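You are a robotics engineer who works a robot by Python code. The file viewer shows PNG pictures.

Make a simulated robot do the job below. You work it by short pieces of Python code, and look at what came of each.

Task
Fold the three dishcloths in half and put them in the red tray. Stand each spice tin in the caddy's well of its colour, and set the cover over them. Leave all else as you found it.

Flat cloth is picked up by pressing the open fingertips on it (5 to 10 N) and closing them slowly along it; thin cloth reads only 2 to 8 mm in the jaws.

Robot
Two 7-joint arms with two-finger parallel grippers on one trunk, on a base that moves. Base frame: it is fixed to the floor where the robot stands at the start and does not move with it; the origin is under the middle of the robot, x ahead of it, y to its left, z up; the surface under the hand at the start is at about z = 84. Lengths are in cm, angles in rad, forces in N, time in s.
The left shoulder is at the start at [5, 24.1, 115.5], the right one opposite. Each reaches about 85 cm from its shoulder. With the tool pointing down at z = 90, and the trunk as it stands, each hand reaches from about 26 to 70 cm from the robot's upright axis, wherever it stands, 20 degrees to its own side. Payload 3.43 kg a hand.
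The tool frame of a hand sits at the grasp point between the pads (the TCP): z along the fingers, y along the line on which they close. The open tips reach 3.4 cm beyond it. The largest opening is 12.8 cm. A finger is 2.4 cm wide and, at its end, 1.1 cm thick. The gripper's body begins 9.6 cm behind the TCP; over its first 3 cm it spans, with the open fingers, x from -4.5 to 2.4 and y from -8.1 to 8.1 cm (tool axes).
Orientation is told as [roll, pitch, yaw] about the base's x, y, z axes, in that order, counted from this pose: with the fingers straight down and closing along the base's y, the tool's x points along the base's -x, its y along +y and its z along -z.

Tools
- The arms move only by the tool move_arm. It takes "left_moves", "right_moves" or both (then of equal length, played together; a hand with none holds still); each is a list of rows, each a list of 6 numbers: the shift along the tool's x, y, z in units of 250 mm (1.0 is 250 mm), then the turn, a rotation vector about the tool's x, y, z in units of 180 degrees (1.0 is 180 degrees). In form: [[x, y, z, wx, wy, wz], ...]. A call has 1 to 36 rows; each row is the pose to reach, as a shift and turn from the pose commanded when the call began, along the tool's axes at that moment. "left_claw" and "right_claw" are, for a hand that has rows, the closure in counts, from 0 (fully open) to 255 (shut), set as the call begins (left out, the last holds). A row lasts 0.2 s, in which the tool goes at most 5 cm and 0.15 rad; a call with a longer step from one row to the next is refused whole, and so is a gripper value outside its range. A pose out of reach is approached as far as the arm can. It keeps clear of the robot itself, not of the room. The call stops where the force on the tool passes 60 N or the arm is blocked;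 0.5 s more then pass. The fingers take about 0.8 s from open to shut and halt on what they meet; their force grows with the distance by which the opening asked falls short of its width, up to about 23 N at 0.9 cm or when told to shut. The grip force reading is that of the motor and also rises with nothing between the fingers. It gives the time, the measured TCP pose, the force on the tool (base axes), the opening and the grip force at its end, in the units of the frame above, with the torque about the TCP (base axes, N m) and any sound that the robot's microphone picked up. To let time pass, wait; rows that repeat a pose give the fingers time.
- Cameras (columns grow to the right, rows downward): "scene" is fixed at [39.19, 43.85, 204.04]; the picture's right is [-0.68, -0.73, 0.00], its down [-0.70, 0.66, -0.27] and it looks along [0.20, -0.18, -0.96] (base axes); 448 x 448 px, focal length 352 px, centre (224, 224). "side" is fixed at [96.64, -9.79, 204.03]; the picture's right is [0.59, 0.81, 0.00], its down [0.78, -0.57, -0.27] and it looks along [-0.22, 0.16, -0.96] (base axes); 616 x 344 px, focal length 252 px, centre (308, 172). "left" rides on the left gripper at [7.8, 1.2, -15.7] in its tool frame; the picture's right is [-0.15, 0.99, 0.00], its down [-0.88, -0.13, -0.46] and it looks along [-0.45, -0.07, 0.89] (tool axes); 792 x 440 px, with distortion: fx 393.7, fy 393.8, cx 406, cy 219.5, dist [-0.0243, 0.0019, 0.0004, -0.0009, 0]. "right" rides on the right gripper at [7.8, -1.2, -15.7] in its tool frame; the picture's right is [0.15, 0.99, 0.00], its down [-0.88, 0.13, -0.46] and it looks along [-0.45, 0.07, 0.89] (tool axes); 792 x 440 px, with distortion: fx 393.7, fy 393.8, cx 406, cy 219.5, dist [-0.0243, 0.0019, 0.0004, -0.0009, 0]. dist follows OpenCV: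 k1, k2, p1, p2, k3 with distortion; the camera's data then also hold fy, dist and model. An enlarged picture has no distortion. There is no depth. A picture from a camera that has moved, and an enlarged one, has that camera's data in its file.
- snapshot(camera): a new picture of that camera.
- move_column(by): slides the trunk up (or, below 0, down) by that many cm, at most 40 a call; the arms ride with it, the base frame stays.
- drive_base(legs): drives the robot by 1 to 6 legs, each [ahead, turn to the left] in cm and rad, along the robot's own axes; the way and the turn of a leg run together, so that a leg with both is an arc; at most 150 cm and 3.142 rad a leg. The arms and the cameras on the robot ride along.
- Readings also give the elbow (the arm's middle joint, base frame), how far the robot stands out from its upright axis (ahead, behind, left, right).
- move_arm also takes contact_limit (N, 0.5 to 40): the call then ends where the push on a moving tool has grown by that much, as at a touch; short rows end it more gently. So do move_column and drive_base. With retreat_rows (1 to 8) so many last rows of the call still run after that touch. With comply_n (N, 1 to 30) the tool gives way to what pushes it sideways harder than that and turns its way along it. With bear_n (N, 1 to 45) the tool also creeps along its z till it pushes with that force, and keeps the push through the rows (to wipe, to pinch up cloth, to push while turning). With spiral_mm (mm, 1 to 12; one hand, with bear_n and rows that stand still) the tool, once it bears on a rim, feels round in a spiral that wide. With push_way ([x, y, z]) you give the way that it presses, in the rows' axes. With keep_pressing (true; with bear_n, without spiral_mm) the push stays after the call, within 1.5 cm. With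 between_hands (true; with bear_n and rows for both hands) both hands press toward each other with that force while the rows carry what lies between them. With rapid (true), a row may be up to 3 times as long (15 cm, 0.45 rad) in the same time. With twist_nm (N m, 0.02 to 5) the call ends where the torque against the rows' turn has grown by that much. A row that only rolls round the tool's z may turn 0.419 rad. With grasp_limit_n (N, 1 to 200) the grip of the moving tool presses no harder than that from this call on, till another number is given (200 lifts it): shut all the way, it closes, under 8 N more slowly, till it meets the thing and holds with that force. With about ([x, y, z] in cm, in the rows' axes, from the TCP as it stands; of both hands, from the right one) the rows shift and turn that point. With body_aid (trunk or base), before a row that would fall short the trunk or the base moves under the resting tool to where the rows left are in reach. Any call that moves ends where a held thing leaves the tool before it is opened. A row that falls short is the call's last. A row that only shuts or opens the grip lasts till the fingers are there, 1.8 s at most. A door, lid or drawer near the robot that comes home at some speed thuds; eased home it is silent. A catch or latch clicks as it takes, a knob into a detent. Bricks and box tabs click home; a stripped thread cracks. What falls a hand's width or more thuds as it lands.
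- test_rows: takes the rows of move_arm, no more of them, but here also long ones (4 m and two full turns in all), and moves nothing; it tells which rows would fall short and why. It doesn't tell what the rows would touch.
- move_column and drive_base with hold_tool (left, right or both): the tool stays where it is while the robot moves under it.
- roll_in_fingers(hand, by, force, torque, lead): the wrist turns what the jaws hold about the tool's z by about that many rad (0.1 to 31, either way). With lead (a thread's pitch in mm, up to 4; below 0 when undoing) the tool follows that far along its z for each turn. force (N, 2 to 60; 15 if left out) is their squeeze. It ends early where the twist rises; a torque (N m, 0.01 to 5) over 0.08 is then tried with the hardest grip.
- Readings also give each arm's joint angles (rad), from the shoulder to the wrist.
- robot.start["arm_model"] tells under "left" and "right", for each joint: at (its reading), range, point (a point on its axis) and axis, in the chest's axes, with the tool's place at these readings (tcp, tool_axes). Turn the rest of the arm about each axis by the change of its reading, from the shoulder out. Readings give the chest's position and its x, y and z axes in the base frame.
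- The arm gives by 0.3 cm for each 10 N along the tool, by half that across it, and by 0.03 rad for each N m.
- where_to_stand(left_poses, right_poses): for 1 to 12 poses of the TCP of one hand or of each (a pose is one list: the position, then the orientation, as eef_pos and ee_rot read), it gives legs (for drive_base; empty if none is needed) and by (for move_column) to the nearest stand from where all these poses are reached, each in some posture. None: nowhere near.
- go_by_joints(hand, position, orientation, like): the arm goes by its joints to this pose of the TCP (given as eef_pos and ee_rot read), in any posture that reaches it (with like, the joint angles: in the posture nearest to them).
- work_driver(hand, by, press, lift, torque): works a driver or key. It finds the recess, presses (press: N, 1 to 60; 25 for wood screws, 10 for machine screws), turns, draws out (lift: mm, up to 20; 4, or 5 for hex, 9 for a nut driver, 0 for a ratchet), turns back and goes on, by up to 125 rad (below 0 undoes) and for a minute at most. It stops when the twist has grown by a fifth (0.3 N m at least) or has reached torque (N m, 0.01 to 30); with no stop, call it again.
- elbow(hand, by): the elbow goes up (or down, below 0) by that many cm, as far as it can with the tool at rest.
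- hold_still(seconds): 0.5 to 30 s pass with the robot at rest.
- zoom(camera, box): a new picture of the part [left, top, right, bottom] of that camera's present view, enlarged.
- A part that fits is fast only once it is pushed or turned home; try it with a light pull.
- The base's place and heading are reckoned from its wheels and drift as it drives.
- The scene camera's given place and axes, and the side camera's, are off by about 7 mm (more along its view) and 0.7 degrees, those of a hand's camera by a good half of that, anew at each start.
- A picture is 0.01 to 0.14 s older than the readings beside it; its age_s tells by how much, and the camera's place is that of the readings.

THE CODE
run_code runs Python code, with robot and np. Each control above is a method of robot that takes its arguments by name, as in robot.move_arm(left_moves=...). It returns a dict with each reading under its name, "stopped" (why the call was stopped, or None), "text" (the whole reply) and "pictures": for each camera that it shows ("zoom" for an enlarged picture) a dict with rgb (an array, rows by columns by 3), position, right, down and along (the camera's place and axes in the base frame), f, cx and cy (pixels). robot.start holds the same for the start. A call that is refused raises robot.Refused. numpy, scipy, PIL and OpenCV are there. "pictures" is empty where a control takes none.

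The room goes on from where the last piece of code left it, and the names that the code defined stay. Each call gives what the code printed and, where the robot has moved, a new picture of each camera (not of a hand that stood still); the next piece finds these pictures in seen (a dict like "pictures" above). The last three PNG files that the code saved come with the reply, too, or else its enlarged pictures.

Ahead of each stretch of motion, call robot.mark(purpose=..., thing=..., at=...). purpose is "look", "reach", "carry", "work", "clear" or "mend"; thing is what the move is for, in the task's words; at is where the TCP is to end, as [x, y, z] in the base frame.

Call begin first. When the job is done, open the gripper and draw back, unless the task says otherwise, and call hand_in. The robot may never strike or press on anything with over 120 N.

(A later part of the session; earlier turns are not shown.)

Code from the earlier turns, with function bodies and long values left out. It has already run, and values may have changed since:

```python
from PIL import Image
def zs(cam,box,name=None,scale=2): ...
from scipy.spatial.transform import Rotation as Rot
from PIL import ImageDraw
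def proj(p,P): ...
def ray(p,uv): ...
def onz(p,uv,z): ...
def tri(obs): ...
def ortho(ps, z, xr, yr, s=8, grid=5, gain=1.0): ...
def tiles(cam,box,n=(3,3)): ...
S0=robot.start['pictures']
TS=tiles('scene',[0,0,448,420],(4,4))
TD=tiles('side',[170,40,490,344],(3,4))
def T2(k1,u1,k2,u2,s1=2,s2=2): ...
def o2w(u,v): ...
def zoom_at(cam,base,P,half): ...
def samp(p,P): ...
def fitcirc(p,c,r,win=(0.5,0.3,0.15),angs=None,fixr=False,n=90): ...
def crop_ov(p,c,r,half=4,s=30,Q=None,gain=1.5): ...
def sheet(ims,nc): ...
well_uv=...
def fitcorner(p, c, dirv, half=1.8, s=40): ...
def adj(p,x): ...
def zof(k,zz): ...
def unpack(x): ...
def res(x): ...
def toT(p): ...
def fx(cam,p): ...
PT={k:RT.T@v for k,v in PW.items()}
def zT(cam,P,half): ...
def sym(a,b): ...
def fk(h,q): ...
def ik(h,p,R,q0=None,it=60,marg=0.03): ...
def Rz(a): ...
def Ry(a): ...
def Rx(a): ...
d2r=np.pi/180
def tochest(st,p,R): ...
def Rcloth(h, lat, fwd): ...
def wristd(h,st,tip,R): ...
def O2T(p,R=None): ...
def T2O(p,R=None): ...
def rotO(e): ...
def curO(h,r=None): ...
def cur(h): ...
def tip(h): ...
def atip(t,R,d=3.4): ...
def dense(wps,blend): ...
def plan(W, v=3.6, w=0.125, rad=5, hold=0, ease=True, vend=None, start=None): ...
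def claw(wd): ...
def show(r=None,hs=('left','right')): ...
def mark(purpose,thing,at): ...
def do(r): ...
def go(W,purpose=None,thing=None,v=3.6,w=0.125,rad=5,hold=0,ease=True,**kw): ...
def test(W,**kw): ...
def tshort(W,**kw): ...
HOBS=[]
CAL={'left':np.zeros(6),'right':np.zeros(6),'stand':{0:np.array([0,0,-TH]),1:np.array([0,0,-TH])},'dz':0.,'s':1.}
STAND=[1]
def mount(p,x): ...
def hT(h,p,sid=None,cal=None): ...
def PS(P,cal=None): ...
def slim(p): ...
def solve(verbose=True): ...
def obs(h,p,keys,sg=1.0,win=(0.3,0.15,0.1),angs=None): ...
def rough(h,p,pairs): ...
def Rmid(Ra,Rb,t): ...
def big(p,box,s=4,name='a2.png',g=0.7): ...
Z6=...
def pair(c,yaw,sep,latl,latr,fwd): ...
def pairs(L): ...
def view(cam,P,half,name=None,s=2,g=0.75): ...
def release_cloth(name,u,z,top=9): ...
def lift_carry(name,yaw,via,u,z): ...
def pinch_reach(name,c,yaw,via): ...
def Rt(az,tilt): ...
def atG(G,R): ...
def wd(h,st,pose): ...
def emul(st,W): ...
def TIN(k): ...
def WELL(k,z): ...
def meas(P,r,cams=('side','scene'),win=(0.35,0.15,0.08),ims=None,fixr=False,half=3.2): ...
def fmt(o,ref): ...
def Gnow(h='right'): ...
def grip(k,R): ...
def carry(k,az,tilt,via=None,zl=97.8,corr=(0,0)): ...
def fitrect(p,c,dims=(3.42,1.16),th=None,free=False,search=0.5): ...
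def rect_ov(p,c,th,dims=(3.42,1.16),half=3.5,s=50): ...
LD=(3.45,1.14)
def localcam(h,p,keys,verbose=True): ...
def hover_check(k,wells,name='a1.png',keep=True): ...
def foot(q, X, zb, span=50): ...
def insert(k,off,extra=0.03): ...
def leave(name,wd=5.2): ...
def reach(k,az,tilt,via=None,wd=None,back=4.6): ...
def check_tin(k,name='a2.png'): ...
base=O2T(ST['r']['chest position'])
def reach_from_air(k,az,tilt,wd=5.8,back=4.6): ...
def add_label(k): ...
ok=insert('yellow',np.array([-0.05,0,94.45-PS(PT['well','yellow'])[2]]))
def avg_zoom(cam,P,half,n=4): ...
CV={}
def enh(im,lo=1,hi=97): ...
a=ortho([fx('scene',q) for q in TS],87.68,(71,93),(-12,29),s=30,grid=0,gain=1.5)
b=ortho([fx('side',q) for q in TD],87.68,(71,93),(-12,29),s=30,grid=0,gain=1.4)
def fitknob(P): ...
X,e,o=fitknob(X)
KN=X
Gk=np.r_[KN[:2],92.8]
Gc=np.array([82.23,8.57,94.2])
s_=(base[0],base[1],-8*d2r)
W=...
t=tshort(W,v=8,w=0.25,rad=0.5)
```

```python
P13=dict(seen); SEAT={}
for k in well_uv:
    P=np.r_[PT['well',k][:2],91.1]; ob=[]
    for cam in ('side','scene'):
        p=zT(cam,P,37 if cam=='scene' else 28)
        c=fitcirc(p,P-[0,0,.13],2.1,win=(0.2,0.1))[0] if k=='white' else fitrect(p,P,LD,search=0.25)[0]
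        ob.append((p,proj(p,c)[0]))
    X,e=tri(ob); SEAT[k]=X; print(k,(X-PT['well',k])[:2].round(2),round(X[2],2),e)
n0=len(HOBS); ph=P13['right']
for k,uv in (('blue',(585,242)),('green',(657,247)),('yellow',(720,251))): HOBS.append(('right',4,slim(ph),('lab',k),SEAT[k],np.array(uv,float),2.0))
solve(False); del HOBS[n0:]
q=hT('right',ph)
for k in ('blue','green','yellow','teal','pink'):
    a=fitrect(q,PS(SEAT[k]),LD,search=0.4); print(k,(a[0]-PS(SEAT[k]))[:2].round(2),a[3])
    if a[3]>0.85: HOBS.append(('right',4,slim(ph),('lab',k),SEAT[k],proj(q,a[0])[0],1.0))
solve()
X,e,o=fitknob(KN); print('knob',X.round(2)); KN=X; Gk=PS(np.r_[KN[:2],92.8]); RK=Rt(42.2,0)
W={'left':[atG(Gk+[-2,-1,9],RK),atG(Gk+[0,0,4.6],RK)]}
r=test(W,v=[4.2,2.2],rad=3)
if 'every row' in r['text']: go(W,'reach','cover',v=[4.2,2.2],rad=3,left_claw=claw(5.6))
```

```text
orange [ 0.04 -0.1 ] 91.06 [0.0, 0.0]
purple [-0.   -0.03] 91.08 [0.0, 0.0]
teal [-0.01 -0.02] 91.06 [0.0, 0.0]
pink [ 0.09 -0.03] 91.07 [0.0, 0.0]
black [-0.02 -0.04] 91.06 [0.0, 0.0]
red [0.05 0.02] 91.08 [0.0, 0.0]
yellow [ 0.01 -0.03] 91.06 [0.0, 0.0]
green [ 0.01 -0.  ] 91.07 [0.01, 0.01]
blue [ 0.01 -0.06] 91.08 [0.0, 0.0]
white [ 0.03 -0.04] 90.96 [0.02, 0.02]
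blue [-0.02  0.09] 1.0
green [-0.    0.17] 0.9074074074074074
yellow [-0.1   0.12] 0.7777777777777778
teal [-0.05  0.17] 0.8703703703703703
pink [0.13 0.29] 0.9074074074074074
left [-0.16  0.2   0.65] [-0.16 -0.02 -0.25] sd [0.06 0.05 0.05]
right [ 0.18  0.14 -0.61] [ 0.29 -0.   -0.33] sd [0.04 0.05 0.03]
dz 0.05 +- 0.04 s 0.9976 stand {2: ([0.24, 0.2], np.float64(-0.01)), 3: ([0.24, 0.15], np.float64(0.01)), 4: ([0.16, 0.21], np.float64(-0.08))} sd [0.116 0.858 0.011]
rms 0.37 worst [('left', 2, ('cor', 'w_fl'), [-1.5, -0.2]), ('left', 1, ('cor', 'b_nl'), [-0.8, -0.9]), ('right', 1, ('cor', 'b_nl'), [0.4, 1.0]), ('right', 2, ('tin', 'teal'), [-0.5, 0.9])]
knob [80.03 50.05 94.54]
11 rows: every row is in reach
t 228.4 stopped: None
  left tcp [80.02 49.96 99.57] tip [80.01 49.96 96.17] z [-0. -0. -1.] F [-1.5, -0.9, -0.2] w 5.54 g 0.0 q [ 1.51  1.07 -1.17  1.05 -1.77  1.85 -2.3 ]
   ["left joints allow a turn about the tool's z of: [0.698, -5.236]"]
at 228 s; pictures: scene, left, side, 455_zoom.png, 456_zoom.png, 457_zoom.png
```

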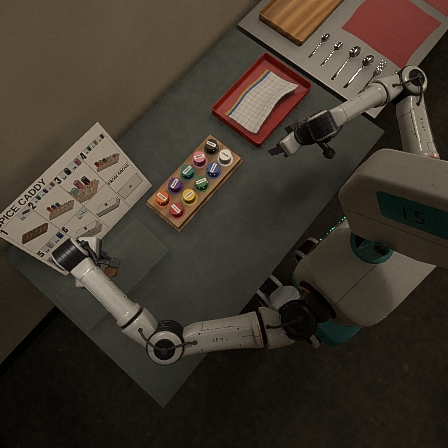

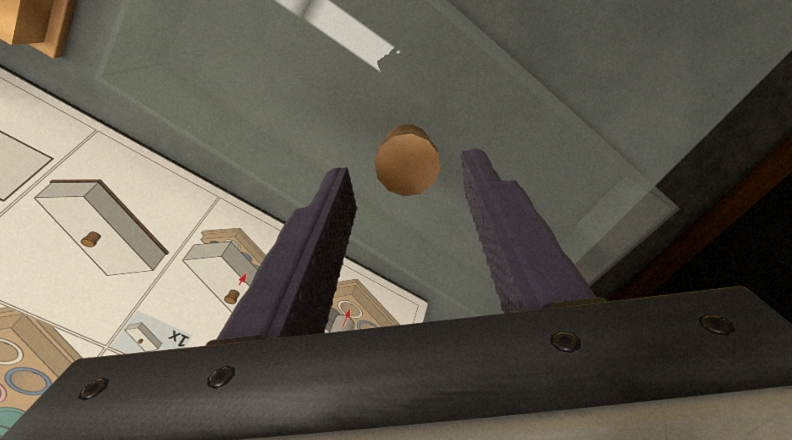

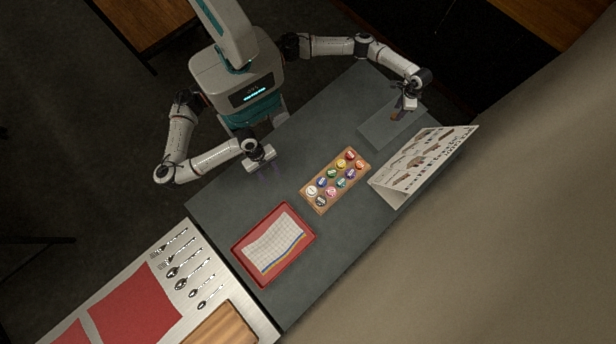

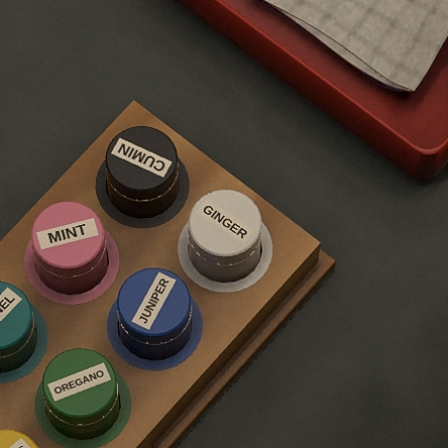

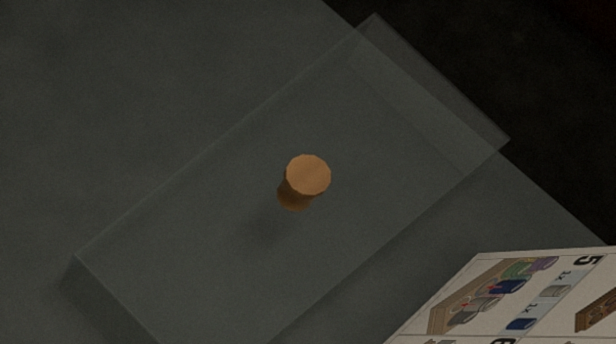

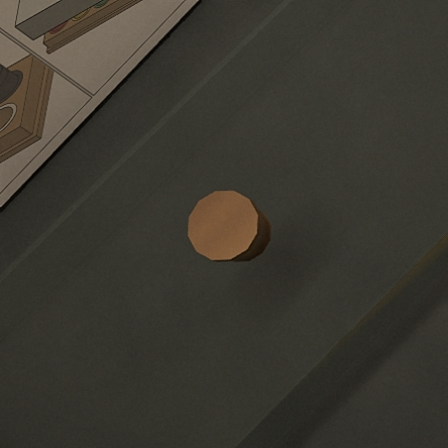

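```python
P14=dict(seen); q=hT('left',P14['left']); c,r,e,Q=fitcirc(q,PS(KN),1.78,win=(0.4,0.2,0.12)); print('knob by hand',(c-PS(KN)).round(2),r,e)
HOBS.append(('left',4,slim(P14['left']),('knob','top'),KN.copy(),proj(q,c)[0],0.7)); solve()
def profile(p,A,B,n,rng=0.7,ns=60):
    o=np.arange(-rng,rng,0.02); t=np.linspace(0,1,ns); P=(A+(B-A)*t[:,None])[:,None]+o[None,:,None]*n
    uv=proj(p,P.reshape(-1,3)).reshape(ns,len(o),2); ok=((uv>1)&(uv<np.array(p['rgb'].shape[1::-1])-1)).all((1,2))
    return o,(samp(p,P).mean(-1)[ok].mean(0) if ok.sum()>10 else None)
def cover_edges(c,yaw,L,Wd,z):
    Q=Rz(yaw*d2r); f=lambda a,b:np.array([c[0],c[1],z])+Q@[a*Wd/2,b*L/2,0]
    return {'farL':(f(1,.9),f(1,.3),Q[:,0]),'farR':(f(1,-.3),f(1,-.9),Q[:,0]),'nearL':(f(-1,.85),f(-1,.3),-Q[:,0]),'nearR':(f(-1,-.3),f(-1,-.9),-Q[:,0]),'left':(f(-.8,1),f(.8,1),Q[:,1]),'right':(f(-.8,-1),f(.8,-1),-Q[:,1])}
def plot_profiles(rows,name):
    im=Image.new('RGB',(6*210,len(rows)*130),(255,255,255)); d=ImageDraw.Draw(im)
    for j,(lab,prs) in enumerate(rows):
        for i,(nm,(o,v)) in enumerate(prs.items()):
            x0=i*210+5;y0=j*130+15; d.text((x0,y0-12),lab+' '+nm,fill=(0,0,0))
            if v is None: continue
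            for t in np.arange(-0.6,0.61,0.2): x=x0+(t-o[0])/(o[-1]-o[0])*200; d.line([(x,y0),(x,y0+105)],fill=(255,0,0) if abs(t)<1e-6 else (220,220,220))
            d.line([(x0+(a-o[0])/(o[-1]-o[0])*200,y0+100-(b-v.min())/(np.ptp(v)+1e-6)*95) for a,b in zip(o,v)],fill=(0,0,200),width=2)
    im.save(name)
E=cover_edges(KN,-2.83,34.55,15.5,90.9); rows=[]
for cam in ('scene','side'):
    rows.append((cam,{nm:profile(CV[cam,'L' if nm in('farL','nearL','left') else 'R'],*e) for nm,e in E.items()}))
q=hT('left',P14['left']); E2=cover_edges(PS(KN),-2.83,34.55*CAL['s'],15.5*CAL['s'],90.9)
rows.append(('hand',{nm:profile(q,*e) for nm,e in E2.items()})); plot_profiles(rows,'a1.png')
Gk=PS(np.r_[KN[:2],92.8])
go({'left':[atG(Gk,RK)]},'reach','cover',v=1.6)
r=do(robot.move_arm(left_moves=[Z6],left_claw=255,grasp_limit_n=200)); show(r,['left']); print((Gnow('left')-Gk).round(2))
```

```text
knob by hand [-0.03 -0.14  0.  ] 1.7608899109863791 0.018662398126156554
left [-0.13  0.2   0.66] [-0.14 -0.06 -0.26] sd [0.06 0.05 0.05]
right [ 0.19  0.15 -0.61] [ 0.32 -0.02 -0.33] sd [0.04 0.05 0.03]
dz 0.04 +- 0.04 s 0.9975 stand {2: ([0.24, 0.2], np.float64(-0.01)), 3: ([0.24, 0.15], np.float64(0.01)), 4: ([0.23, 0.25], np.float64(-0.04))} sd [0.102 0.181 0.002]
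rms 0.39 worst [('left', 2, ('cor', 'w_fl'), [-1.8, -0.2]), ('right', 4, ('lab', 'pink'), [-1.0, -0.7]), ('left', 1, ('cor', 'b_nl'), [-0.7, -0.9]), ('right', 1, ('cor', 'b_nl'), [0.4, 1.0])]
t 229.6 stopped: None
  left tcp [80.04 49.94 94.99] tip [80.03 49.94 91.59] z [-0. -0. -1.] F [-0.6, 0.3, 0.4] w 5.54 g 0.1 q [ 1.4   1.09 -1.18  1.09 -1.75  1.75 -2.29]
   ["left joints allow a turn about the tool's z of: [0.698, -5.236]"]
t 231.0 stopped: None
  left tcp [79.99 49.96 95.01] tip [80.   49.97 91.61] z [ 0.  0. -1.] F [-1.3, 1.4, -0.3] w 3.53 g 23.6 q [ 1.4   1.09 -1.18  1.1  -1.76  1.75 -2.28]
   ["left joints allow a turn about the tool's z of: [0.698, -5.236]"]
[-0.01  0.01  0.03]
at 231 s; pictures: scene, left, side, a1.png
```

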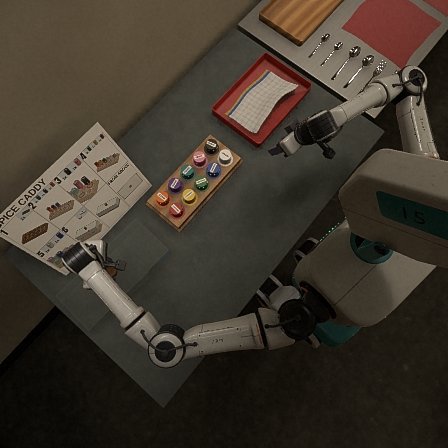

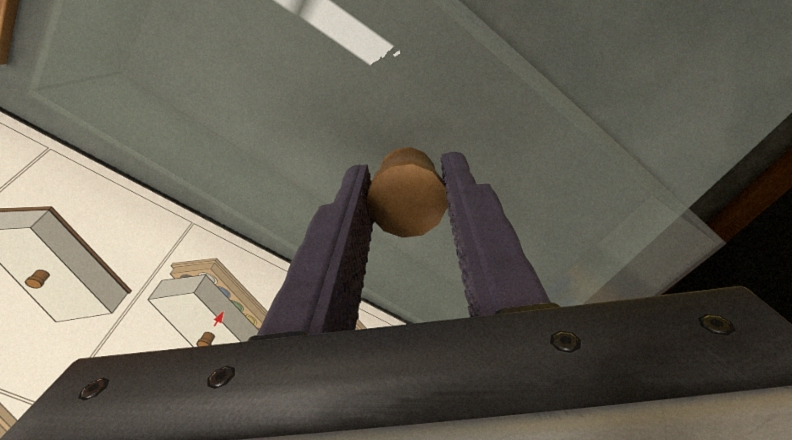

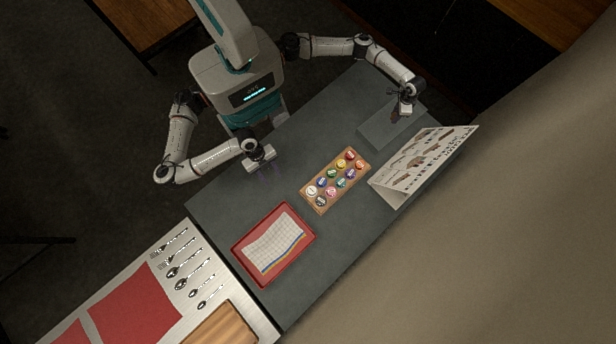

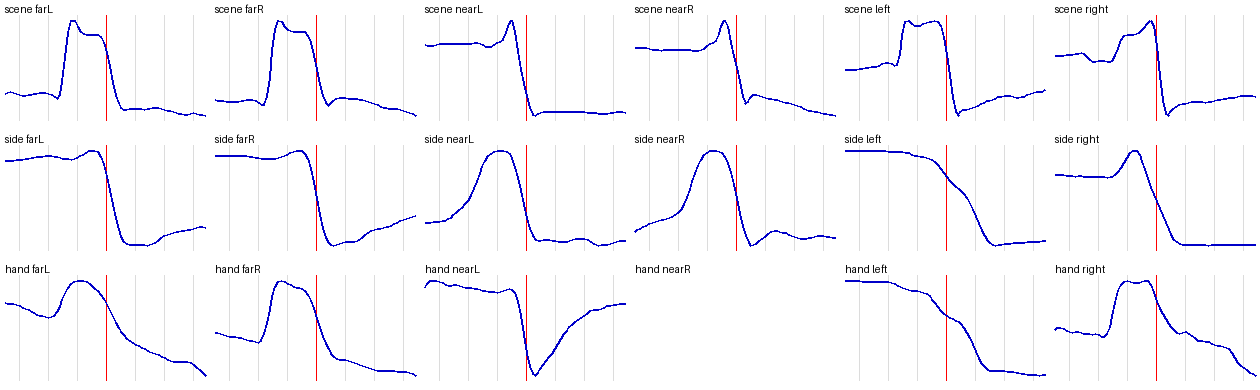

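```python
P15=dict(seen); pG,RG=cur('left'); G0=Gnow('left')
RC=Rz(2.83*d2r)@RG; CC=PS([82.235,8.57,0]); dK=(G0-PS(KN))*[1,1,0]
Hc=np.r_[CC[:2]+dK[:2],G0[2]+4.5]
W={'left':[atG(G0+[0,0,9.6],RG),atG(np.r_[Hc[:2],G0[2]+9.6],RC),atG(Hc,RC)]}
r=test(W,v=[2.2,2.8,1.4],rad=[1.6,1.4])
if 'every row' in r['text']:
    go(W,'carry','cover',v=[2.2,2.8,1.4],rad=[1.6,1.4]); print((Gnow('left')-Hc).round(2),Rot.from_matrix(cur('left')[1]@RC.T).as_rotvec()/d2r)
```

```text
25 rows: every row is in reach
t 236.7 stopped: None
  left tcp [82.22  8.56 99.6 ] tip [82.24  8.57 96.2 ] z [ 0.  0. -1.] F [-0.7, 0.0, -2.9] w 3.53 g 23.3 q [ 1.66  0.29 -1.47  1.   -1.57  1.73 -1.49]
   ["left joints allow a turn about the tool's z of: [1.396, -4.363]"]
[ 0.04 -0.02  0.09] [ 0.04018083 -0.20263666 -0.19502418]
at 237 s; pictures: scene, left, side
```

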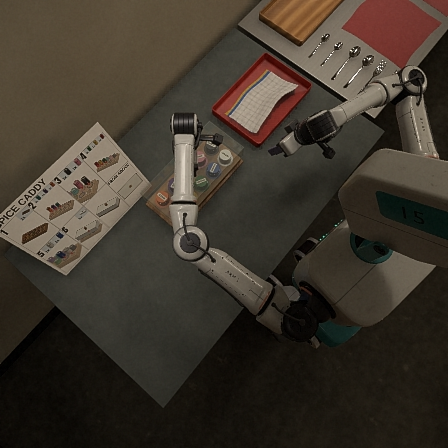

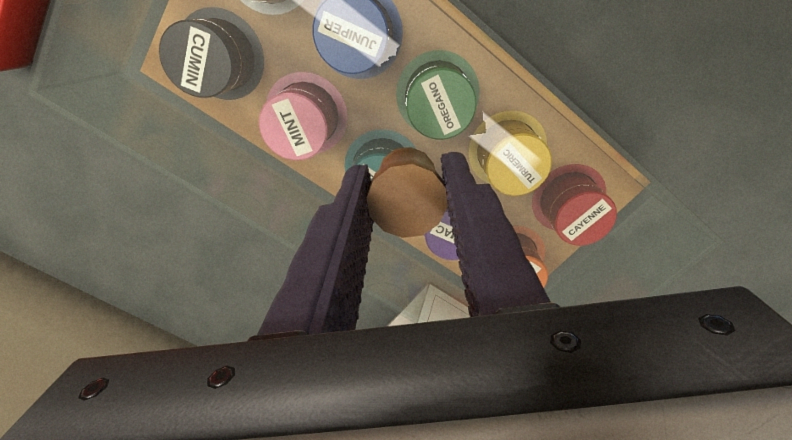

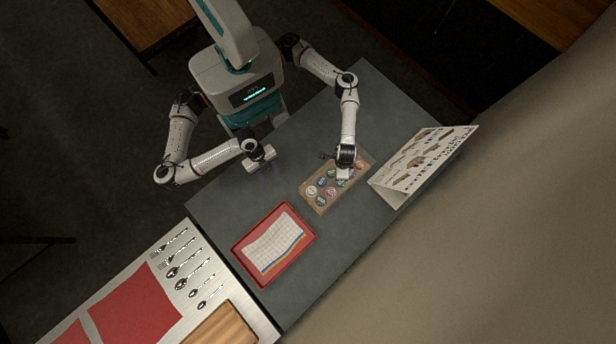

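```python
P16=dict(seen); zt=90.9+Gnow('left')[2]-G0[2]; print('top z',zt)
HV={}
for nm,P in (('L',(82,18,92)),('R',(82,-1,92))):
    HV['scene',nm]=zT('scene',P,42); HV['side',nm]=zT('side',P,30)
def outline(im,c,dims,xr,yr,s,col=(0,255,0)):
    d=ImageDraw.Draw(im)
    for t in np.linspace(-1,1,24):
        for a,b in ((1,t),(-1,t),(t,1),(t,-1)):
            x=(yr[1]-(c[1]+b*dims[0]/2))*s; y=(xr[1]-(c[0]+a*dims[1]/2))*s; d.rectangle([x-.5,y-.5,x+.5,y+.5],fill=col)
    return im
xr=(72,92);yr=(-11,28);c0=[82.235,8.57]
sheet([outline(ortho([HV[cam,'L'],HV[cam,'R']],zt,xr,yr,s=32,grid=0,gain=1.6),c0,(34.55,15.5),xr,yr,32) for cam in ('scene','side')],1).save('a2.png')
E=cover_edges(c0,0,34.55,15.5,zt); rows=[]
for cam in ('scene','side'):
    rows.append((cam,{nm:profile(HV[cam,'L' if nm in('farL','nearL','left') else 'R'],*e) for nm,e in E.items()}))
q=hT('left',P16['left']); E2=cover_edges(CC,0,34.55*CAL['s'],15.5*CAL['s'],zt)
rows.append(('hand top',{nm:profile(q,*e) for nm,e in E2.items()}))
E3=cover_edges(CC,0,33.62*CAL['s'],14.6*CAL['s'],87.68)
rows.append(('hand block',{nm:profile(q,*e) for nm,e in E3.items()}))
plot_profiles(rows,'a1.png')
sheet([outline(ortho(q,z,xr,yr,s=32,grid=0,gain=1.3),CC,dm,xr,yr,32) for z,dm in ((zt-7,(34.46,15.46)),(87.68,(33.54,14.56)))],1).save('a3.png')
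```

```text
top z 95.49003189984005
at 237 s; pictures: a2.png, a1.png, a3.png
```

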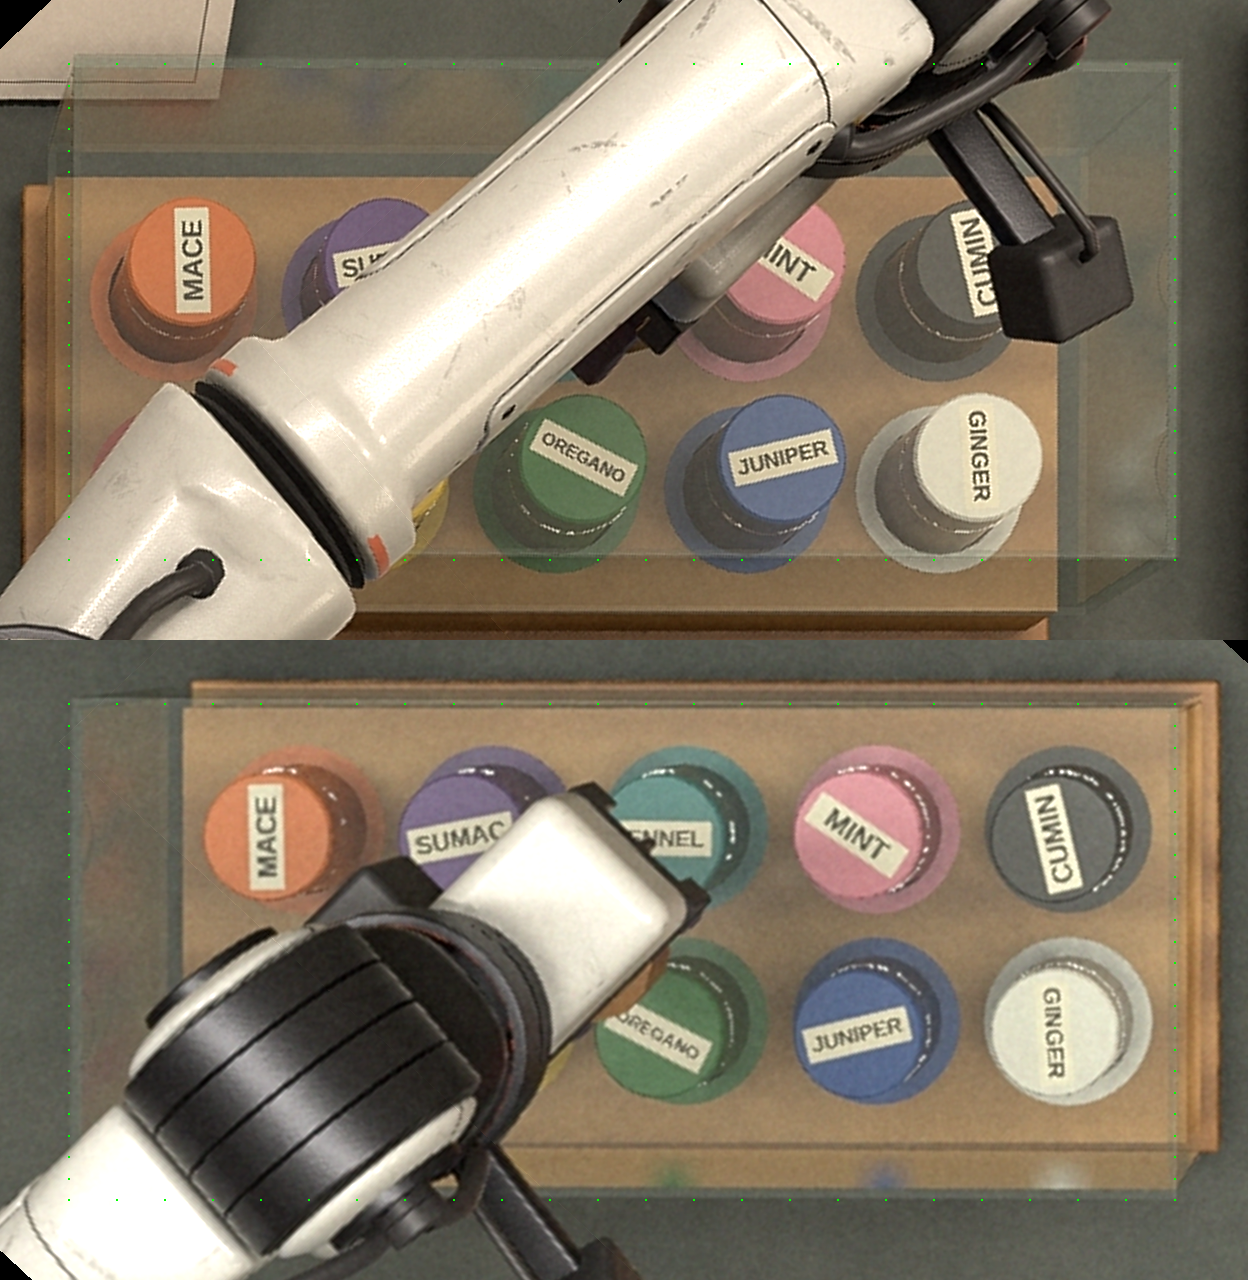

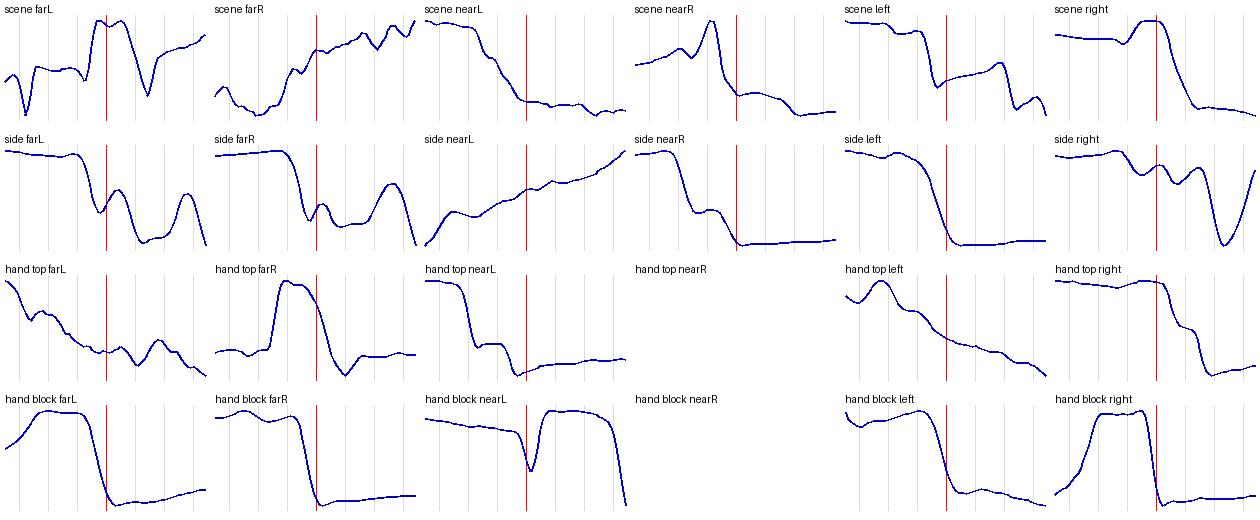

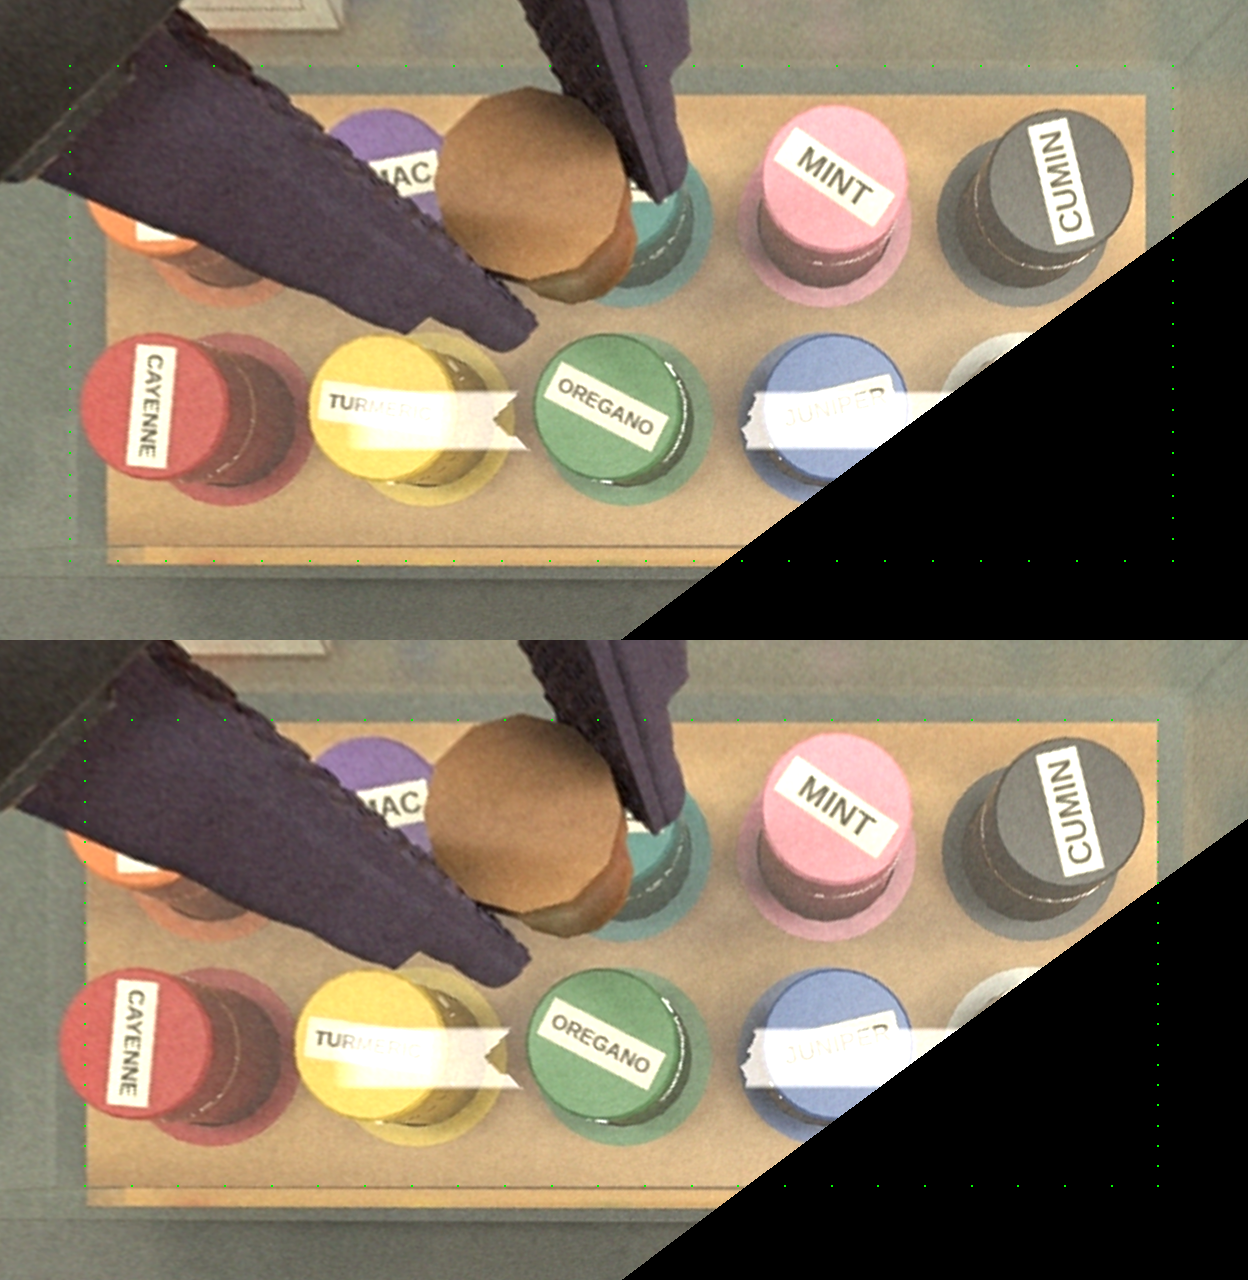

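```python
def rel(h,steps):
    p,R=cur(h); return [np.r_[np.array(d,float)@R/25,np.array(w,float)*d2r@R/np.pi].round(6).tolist() for d,w in steps]
def cover_meas(zt,name='a1.png'):
    out={}; rows=[]
    for cam in ('scene','side'):
        ps={nm:zT(cam,P,42 if cam=='scene' else 30) for nm,P in (('L',(82,18,92)),('R',(82,-1,92)))}
        f=lambda a,v:np.array([c0[0]+a,v,zt]); U=np.array([1.,0,0]); V=np.array([0,1.,0])
        segs={'farL':('L',f(7.75,20.3),f(7.75,15),U) if cam=='scene' else ('L',f(7.75,25.4),f(7.75,22.7),U),'farR':('R',f(7.75,-6.3),f(7.75,-8.3),U) if cam=='scene' else ('R',f(7.75,-1),f(7.75,-7),U),
              'nearM':('L',f(-7.75,14),f(-7.75,12.8),-U) if cam=='scene' else ('R',f(-7.75,8),f(-7.75,3),-U),'nearR':('R',f(-7.75,-5.4),f(-7.75,-8),-U),
              'left':('L',f(-1,c0[1]+17.275),f(6,c0[1]+17.275),V),'right':('R',f(-5,c0[1]-17.275),f(6,c0[1]-17.275),-V)}
        rows.append((cam,{nm:profile(ps[s[0]],*s[1:]) for nm,s in segs.items()})); out[cam]=ps
    plot_profiles(rows,name); return out
cover_meas(zt,'a1.png')
d=np.array([-0.16,0.11,0]); w=np.array([0,0.2,0.33])
mark('carry','cover',cur('left')[0]+d-[0,0,0.5]); p0,R0c=cur('left')
r=do(robot.move_arm(left_moves=rel('left',[(d-[0,0,.15],w),(d-[0,0,.35],w),(d-[0,0,.5],w)]))); show(r,['left'])
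print((cur('left')[0]-p0).round(2),Rot.from_matrix(cur('left')[1]@R0c.T).as_rotvec()/d2r)
zt=90.9+Gnow('left')[2]-G0[2]; HV2=cover_meas(zt,'a2.png')
sheet([outline(ortho([HV2[cam]['L'],HV2[cam]['R']],zt,xr,yr,s=32,grid=0,gain=1.6),c0,(34.55,15.5),xr,yr,32) for cam in ('scene','side')],1).save('a3.png')
```

```text
t 237.6 stopped: None
  left tcp [82.1   8.68 99.19] tip [82.09  8.68 95.79] z [-0. -0. -1.] F [-0.1, 0.4, -2.8] w 3.53 g 22.9 q [ 1.66  0.3  -1.47  1.01 -1.57  1.72 -1.48]
   ["left joints allow a turn about the tool's z of: [1.396, -4.363]"]
[-0.13  0.13 -0.41] [-0.28389085  0.44547261  0.45864947]
at 238 s; pictures: scene, left, side, a1.png, a2.png, a3.png
```

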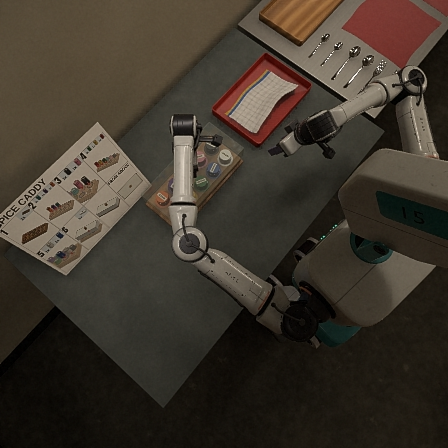

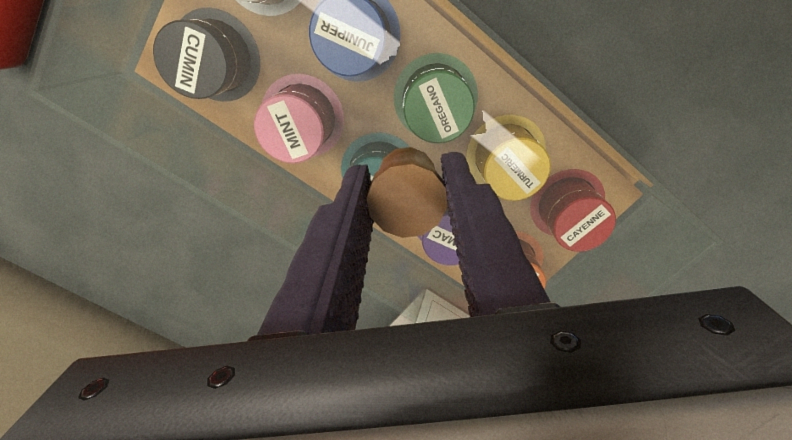

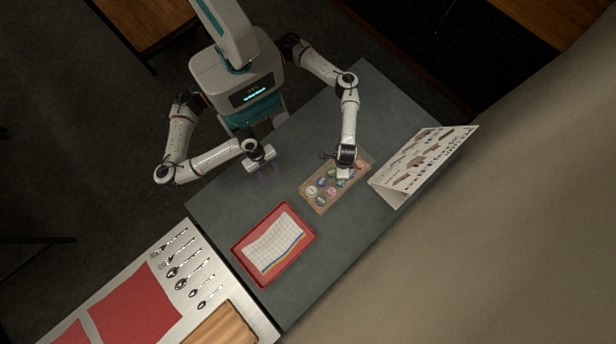

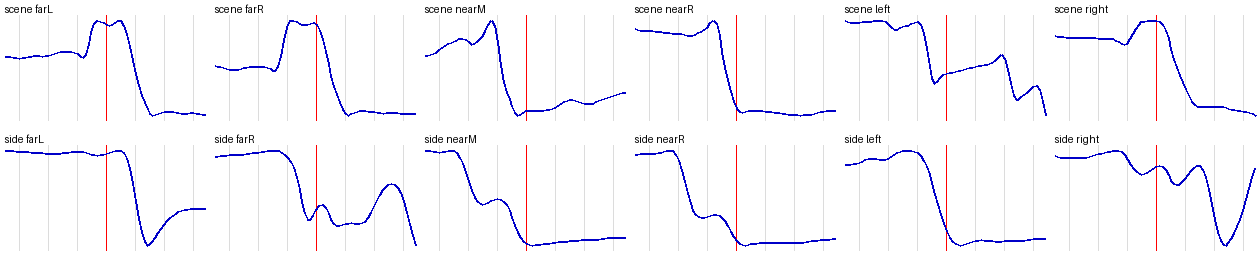

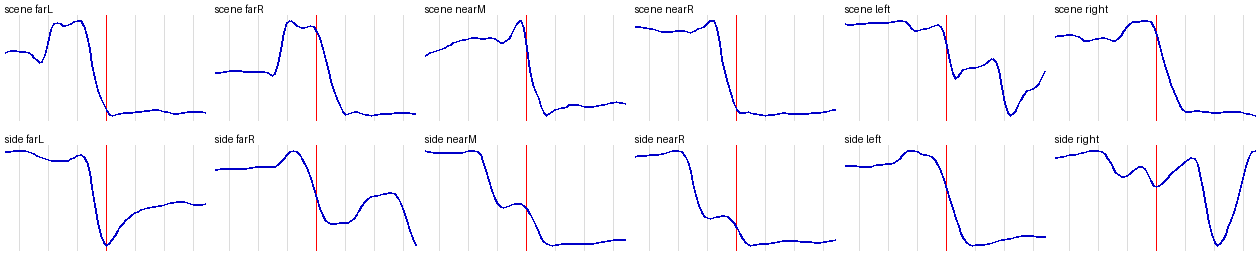

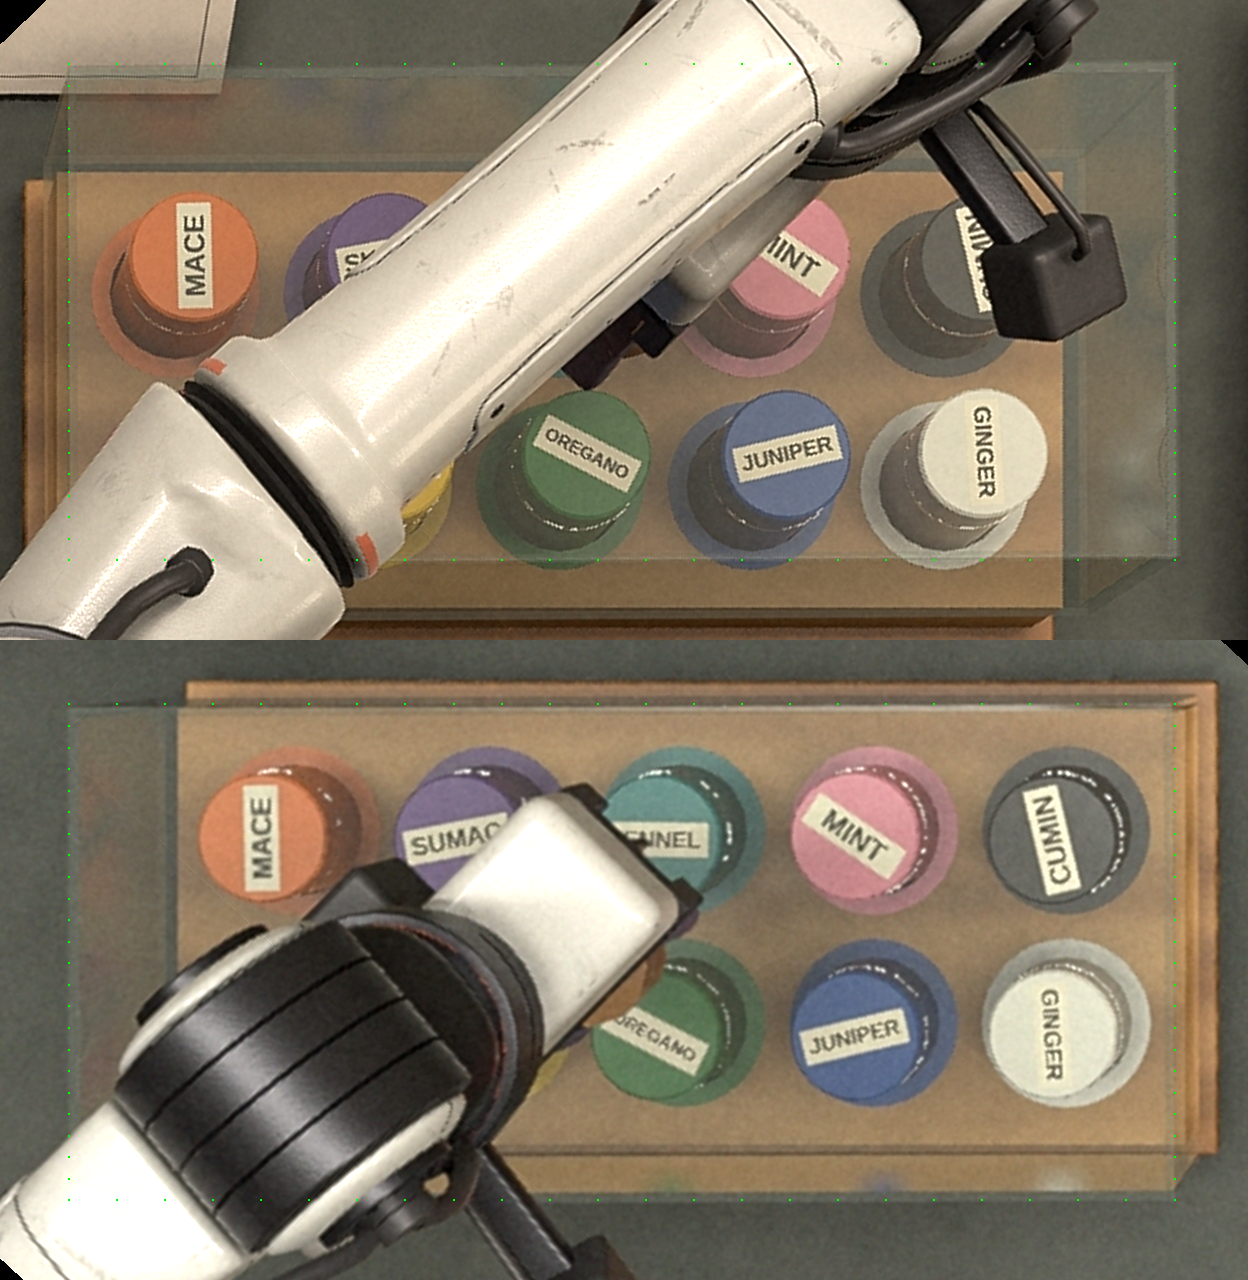

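```python
d=np.array([0.06,0.03,0]); w=np.array([0.1,-0.1,-0.2]); p0,R0c=cur('left')
mark('carry','cover',p0+d-[0,0,3.1])
r=do(robot.move_arm(left_moves=rel('left',[(d-[0,0,z],w) for z in (0.08,0.2,0.4,0.65,1.0,1.4,1.8,2.2,2.55,2.85,3.1,3.3)]),contact_limit=6)); show(r,['left'])
print((cur('left')[0]-p0).round(2),Rot.from_matrix(cur('left')[1]@R0c.T).as_rotvec()/d2r,'bottom z',round(83.91+Gnow('left')[2]-G0[2],2),r['left_ft_torque'])
pa=view('scene',(82,8.5,88),62,'a1.png')
z=robot.zoom(camera='right',box=[440,120,792,316])['pictures']['zoom']; Image.fromarray((255*(z['rgb']/255)**0.7).astype(np.uint8)).resize((1400,778)).save('a2.png')
```

```text
t 240.2 stopped: None
  left tcp [82.16  8.73 96.01] tip [82.16  8.74 92.61] z [-0.  0. -1.] F [-1.9, -1.3, -0.1] w 3.53 g 22.6 q [ 1.61  0.3  -1.48  1.03 -1.59  1.67 -1.47]
   ["left joints allow a turn about the tool's z of: [1.396, -4.363]"]
[ 0.07  0.05 -3.18] [ 0.16297035 -0.1611384   0.11459141] bottom z 84.91 [0.01, -0.52, 0.1]
at 240 s; pictures: scene, left, side, a1.png, a2.png
```

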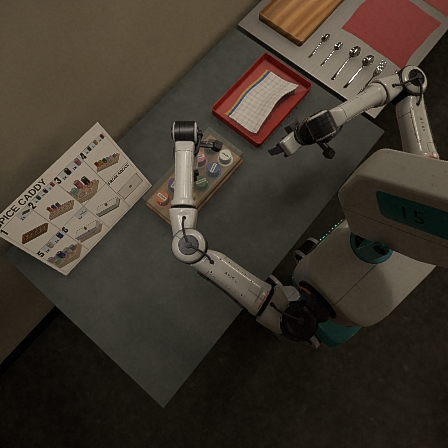

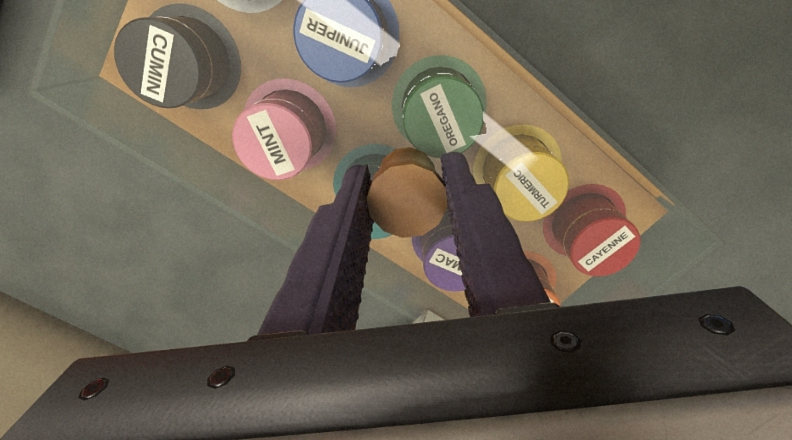

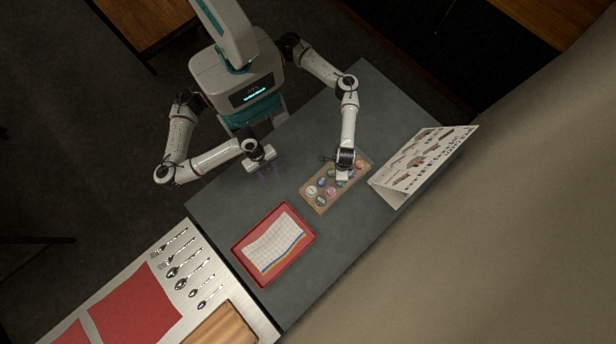

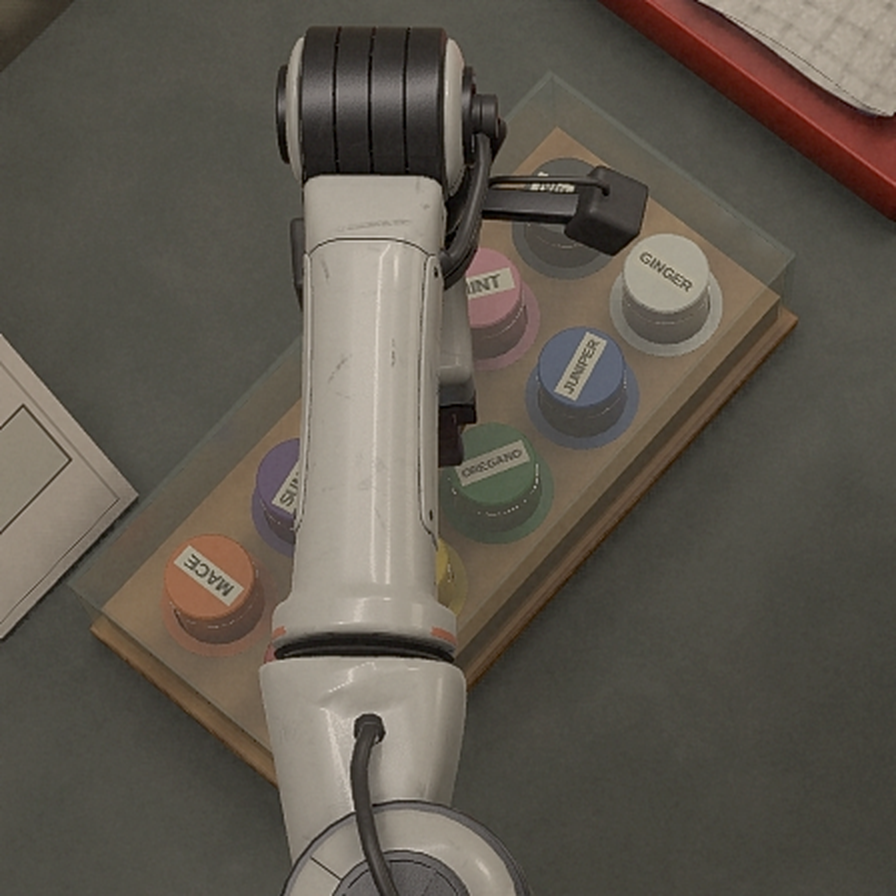

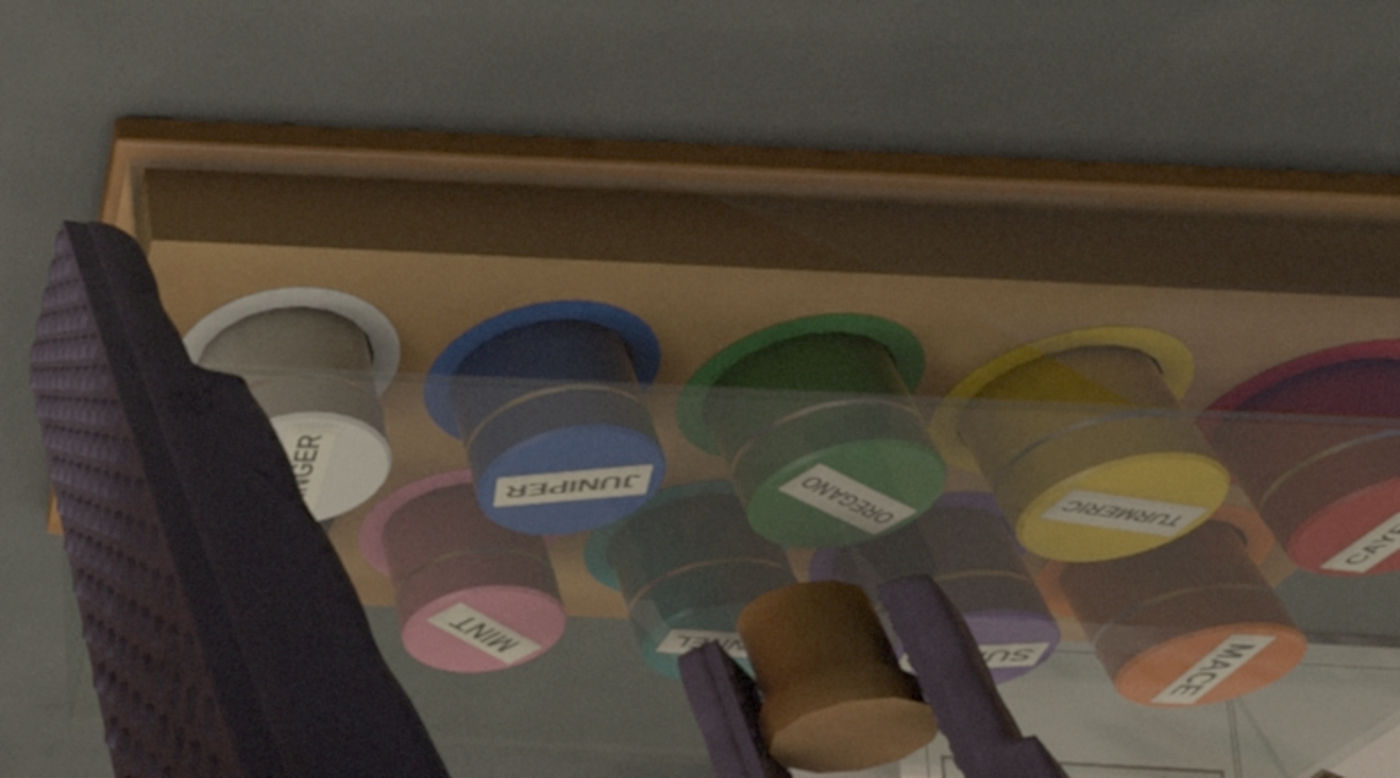

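```python
p,R=cur('left'); mark('clear','cover',np.array([58,28,106]))
r=do(robot.move_arm(left_moves=[Z6],left_claw=claw(6.5)))
if r['left_width']>5.5:
    W={'left':[(p+[0,0,8],R),(np.array([57.,30,106]),Rt(25,0))]}
    if 'every row' in test(W,v=[2.8,4],rad=3)['text']: go(W,'clear','cover',v=[2.8,4],rad=3,left_claw=0)
X,e,o=fitknob([82.23,8.57,95.55]); print('knob',X.round(2),e,'rise',round(X[2]-KN[2],2))
HV3=cover_meas(91.9,'a0.png')
sheet([outline(ortho([HV3[cam]['L'],HV3[cam]['R']],91.9,xr,yr,s=30,grid=0,gain=1.6),c0,(34.55,15.5),xr,yr,30) for cam in ('scene','side')],1).save('a1.png')
pa=view('scene',(85,-32,86),55,'a2.png')
z=robot.zoom(camera='right',box=[20,110,400,321])['pictures']['zoom']; Image.fromarray((255*(z['rgb']/255)**0.7).astype(np.uint8)).resize((1400,778)).save('a3.png')
```

```text
13 rows: every row is in reach
t 244.7 stopped: None
  left tcp [ 57.08  30.09 105.9 ] tip [ 57.07  30.1  102.5 ] z [-0.  0. -1.] F [0.6, 0.8, -0.2] w 12.82 g 0.1 q [ 1.83  1.3  -1.32  2.25 -1.18  1.92 -1.52]
   ["left joints allow a turn about the tool's z of: [1.396, -4.538]"]
knob [82.29  8.65 95.53] [0.0, 0.0] rise 0.99
at 245 s; pictures: scene, left, side, a1.png, a2.png, a3.png
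```

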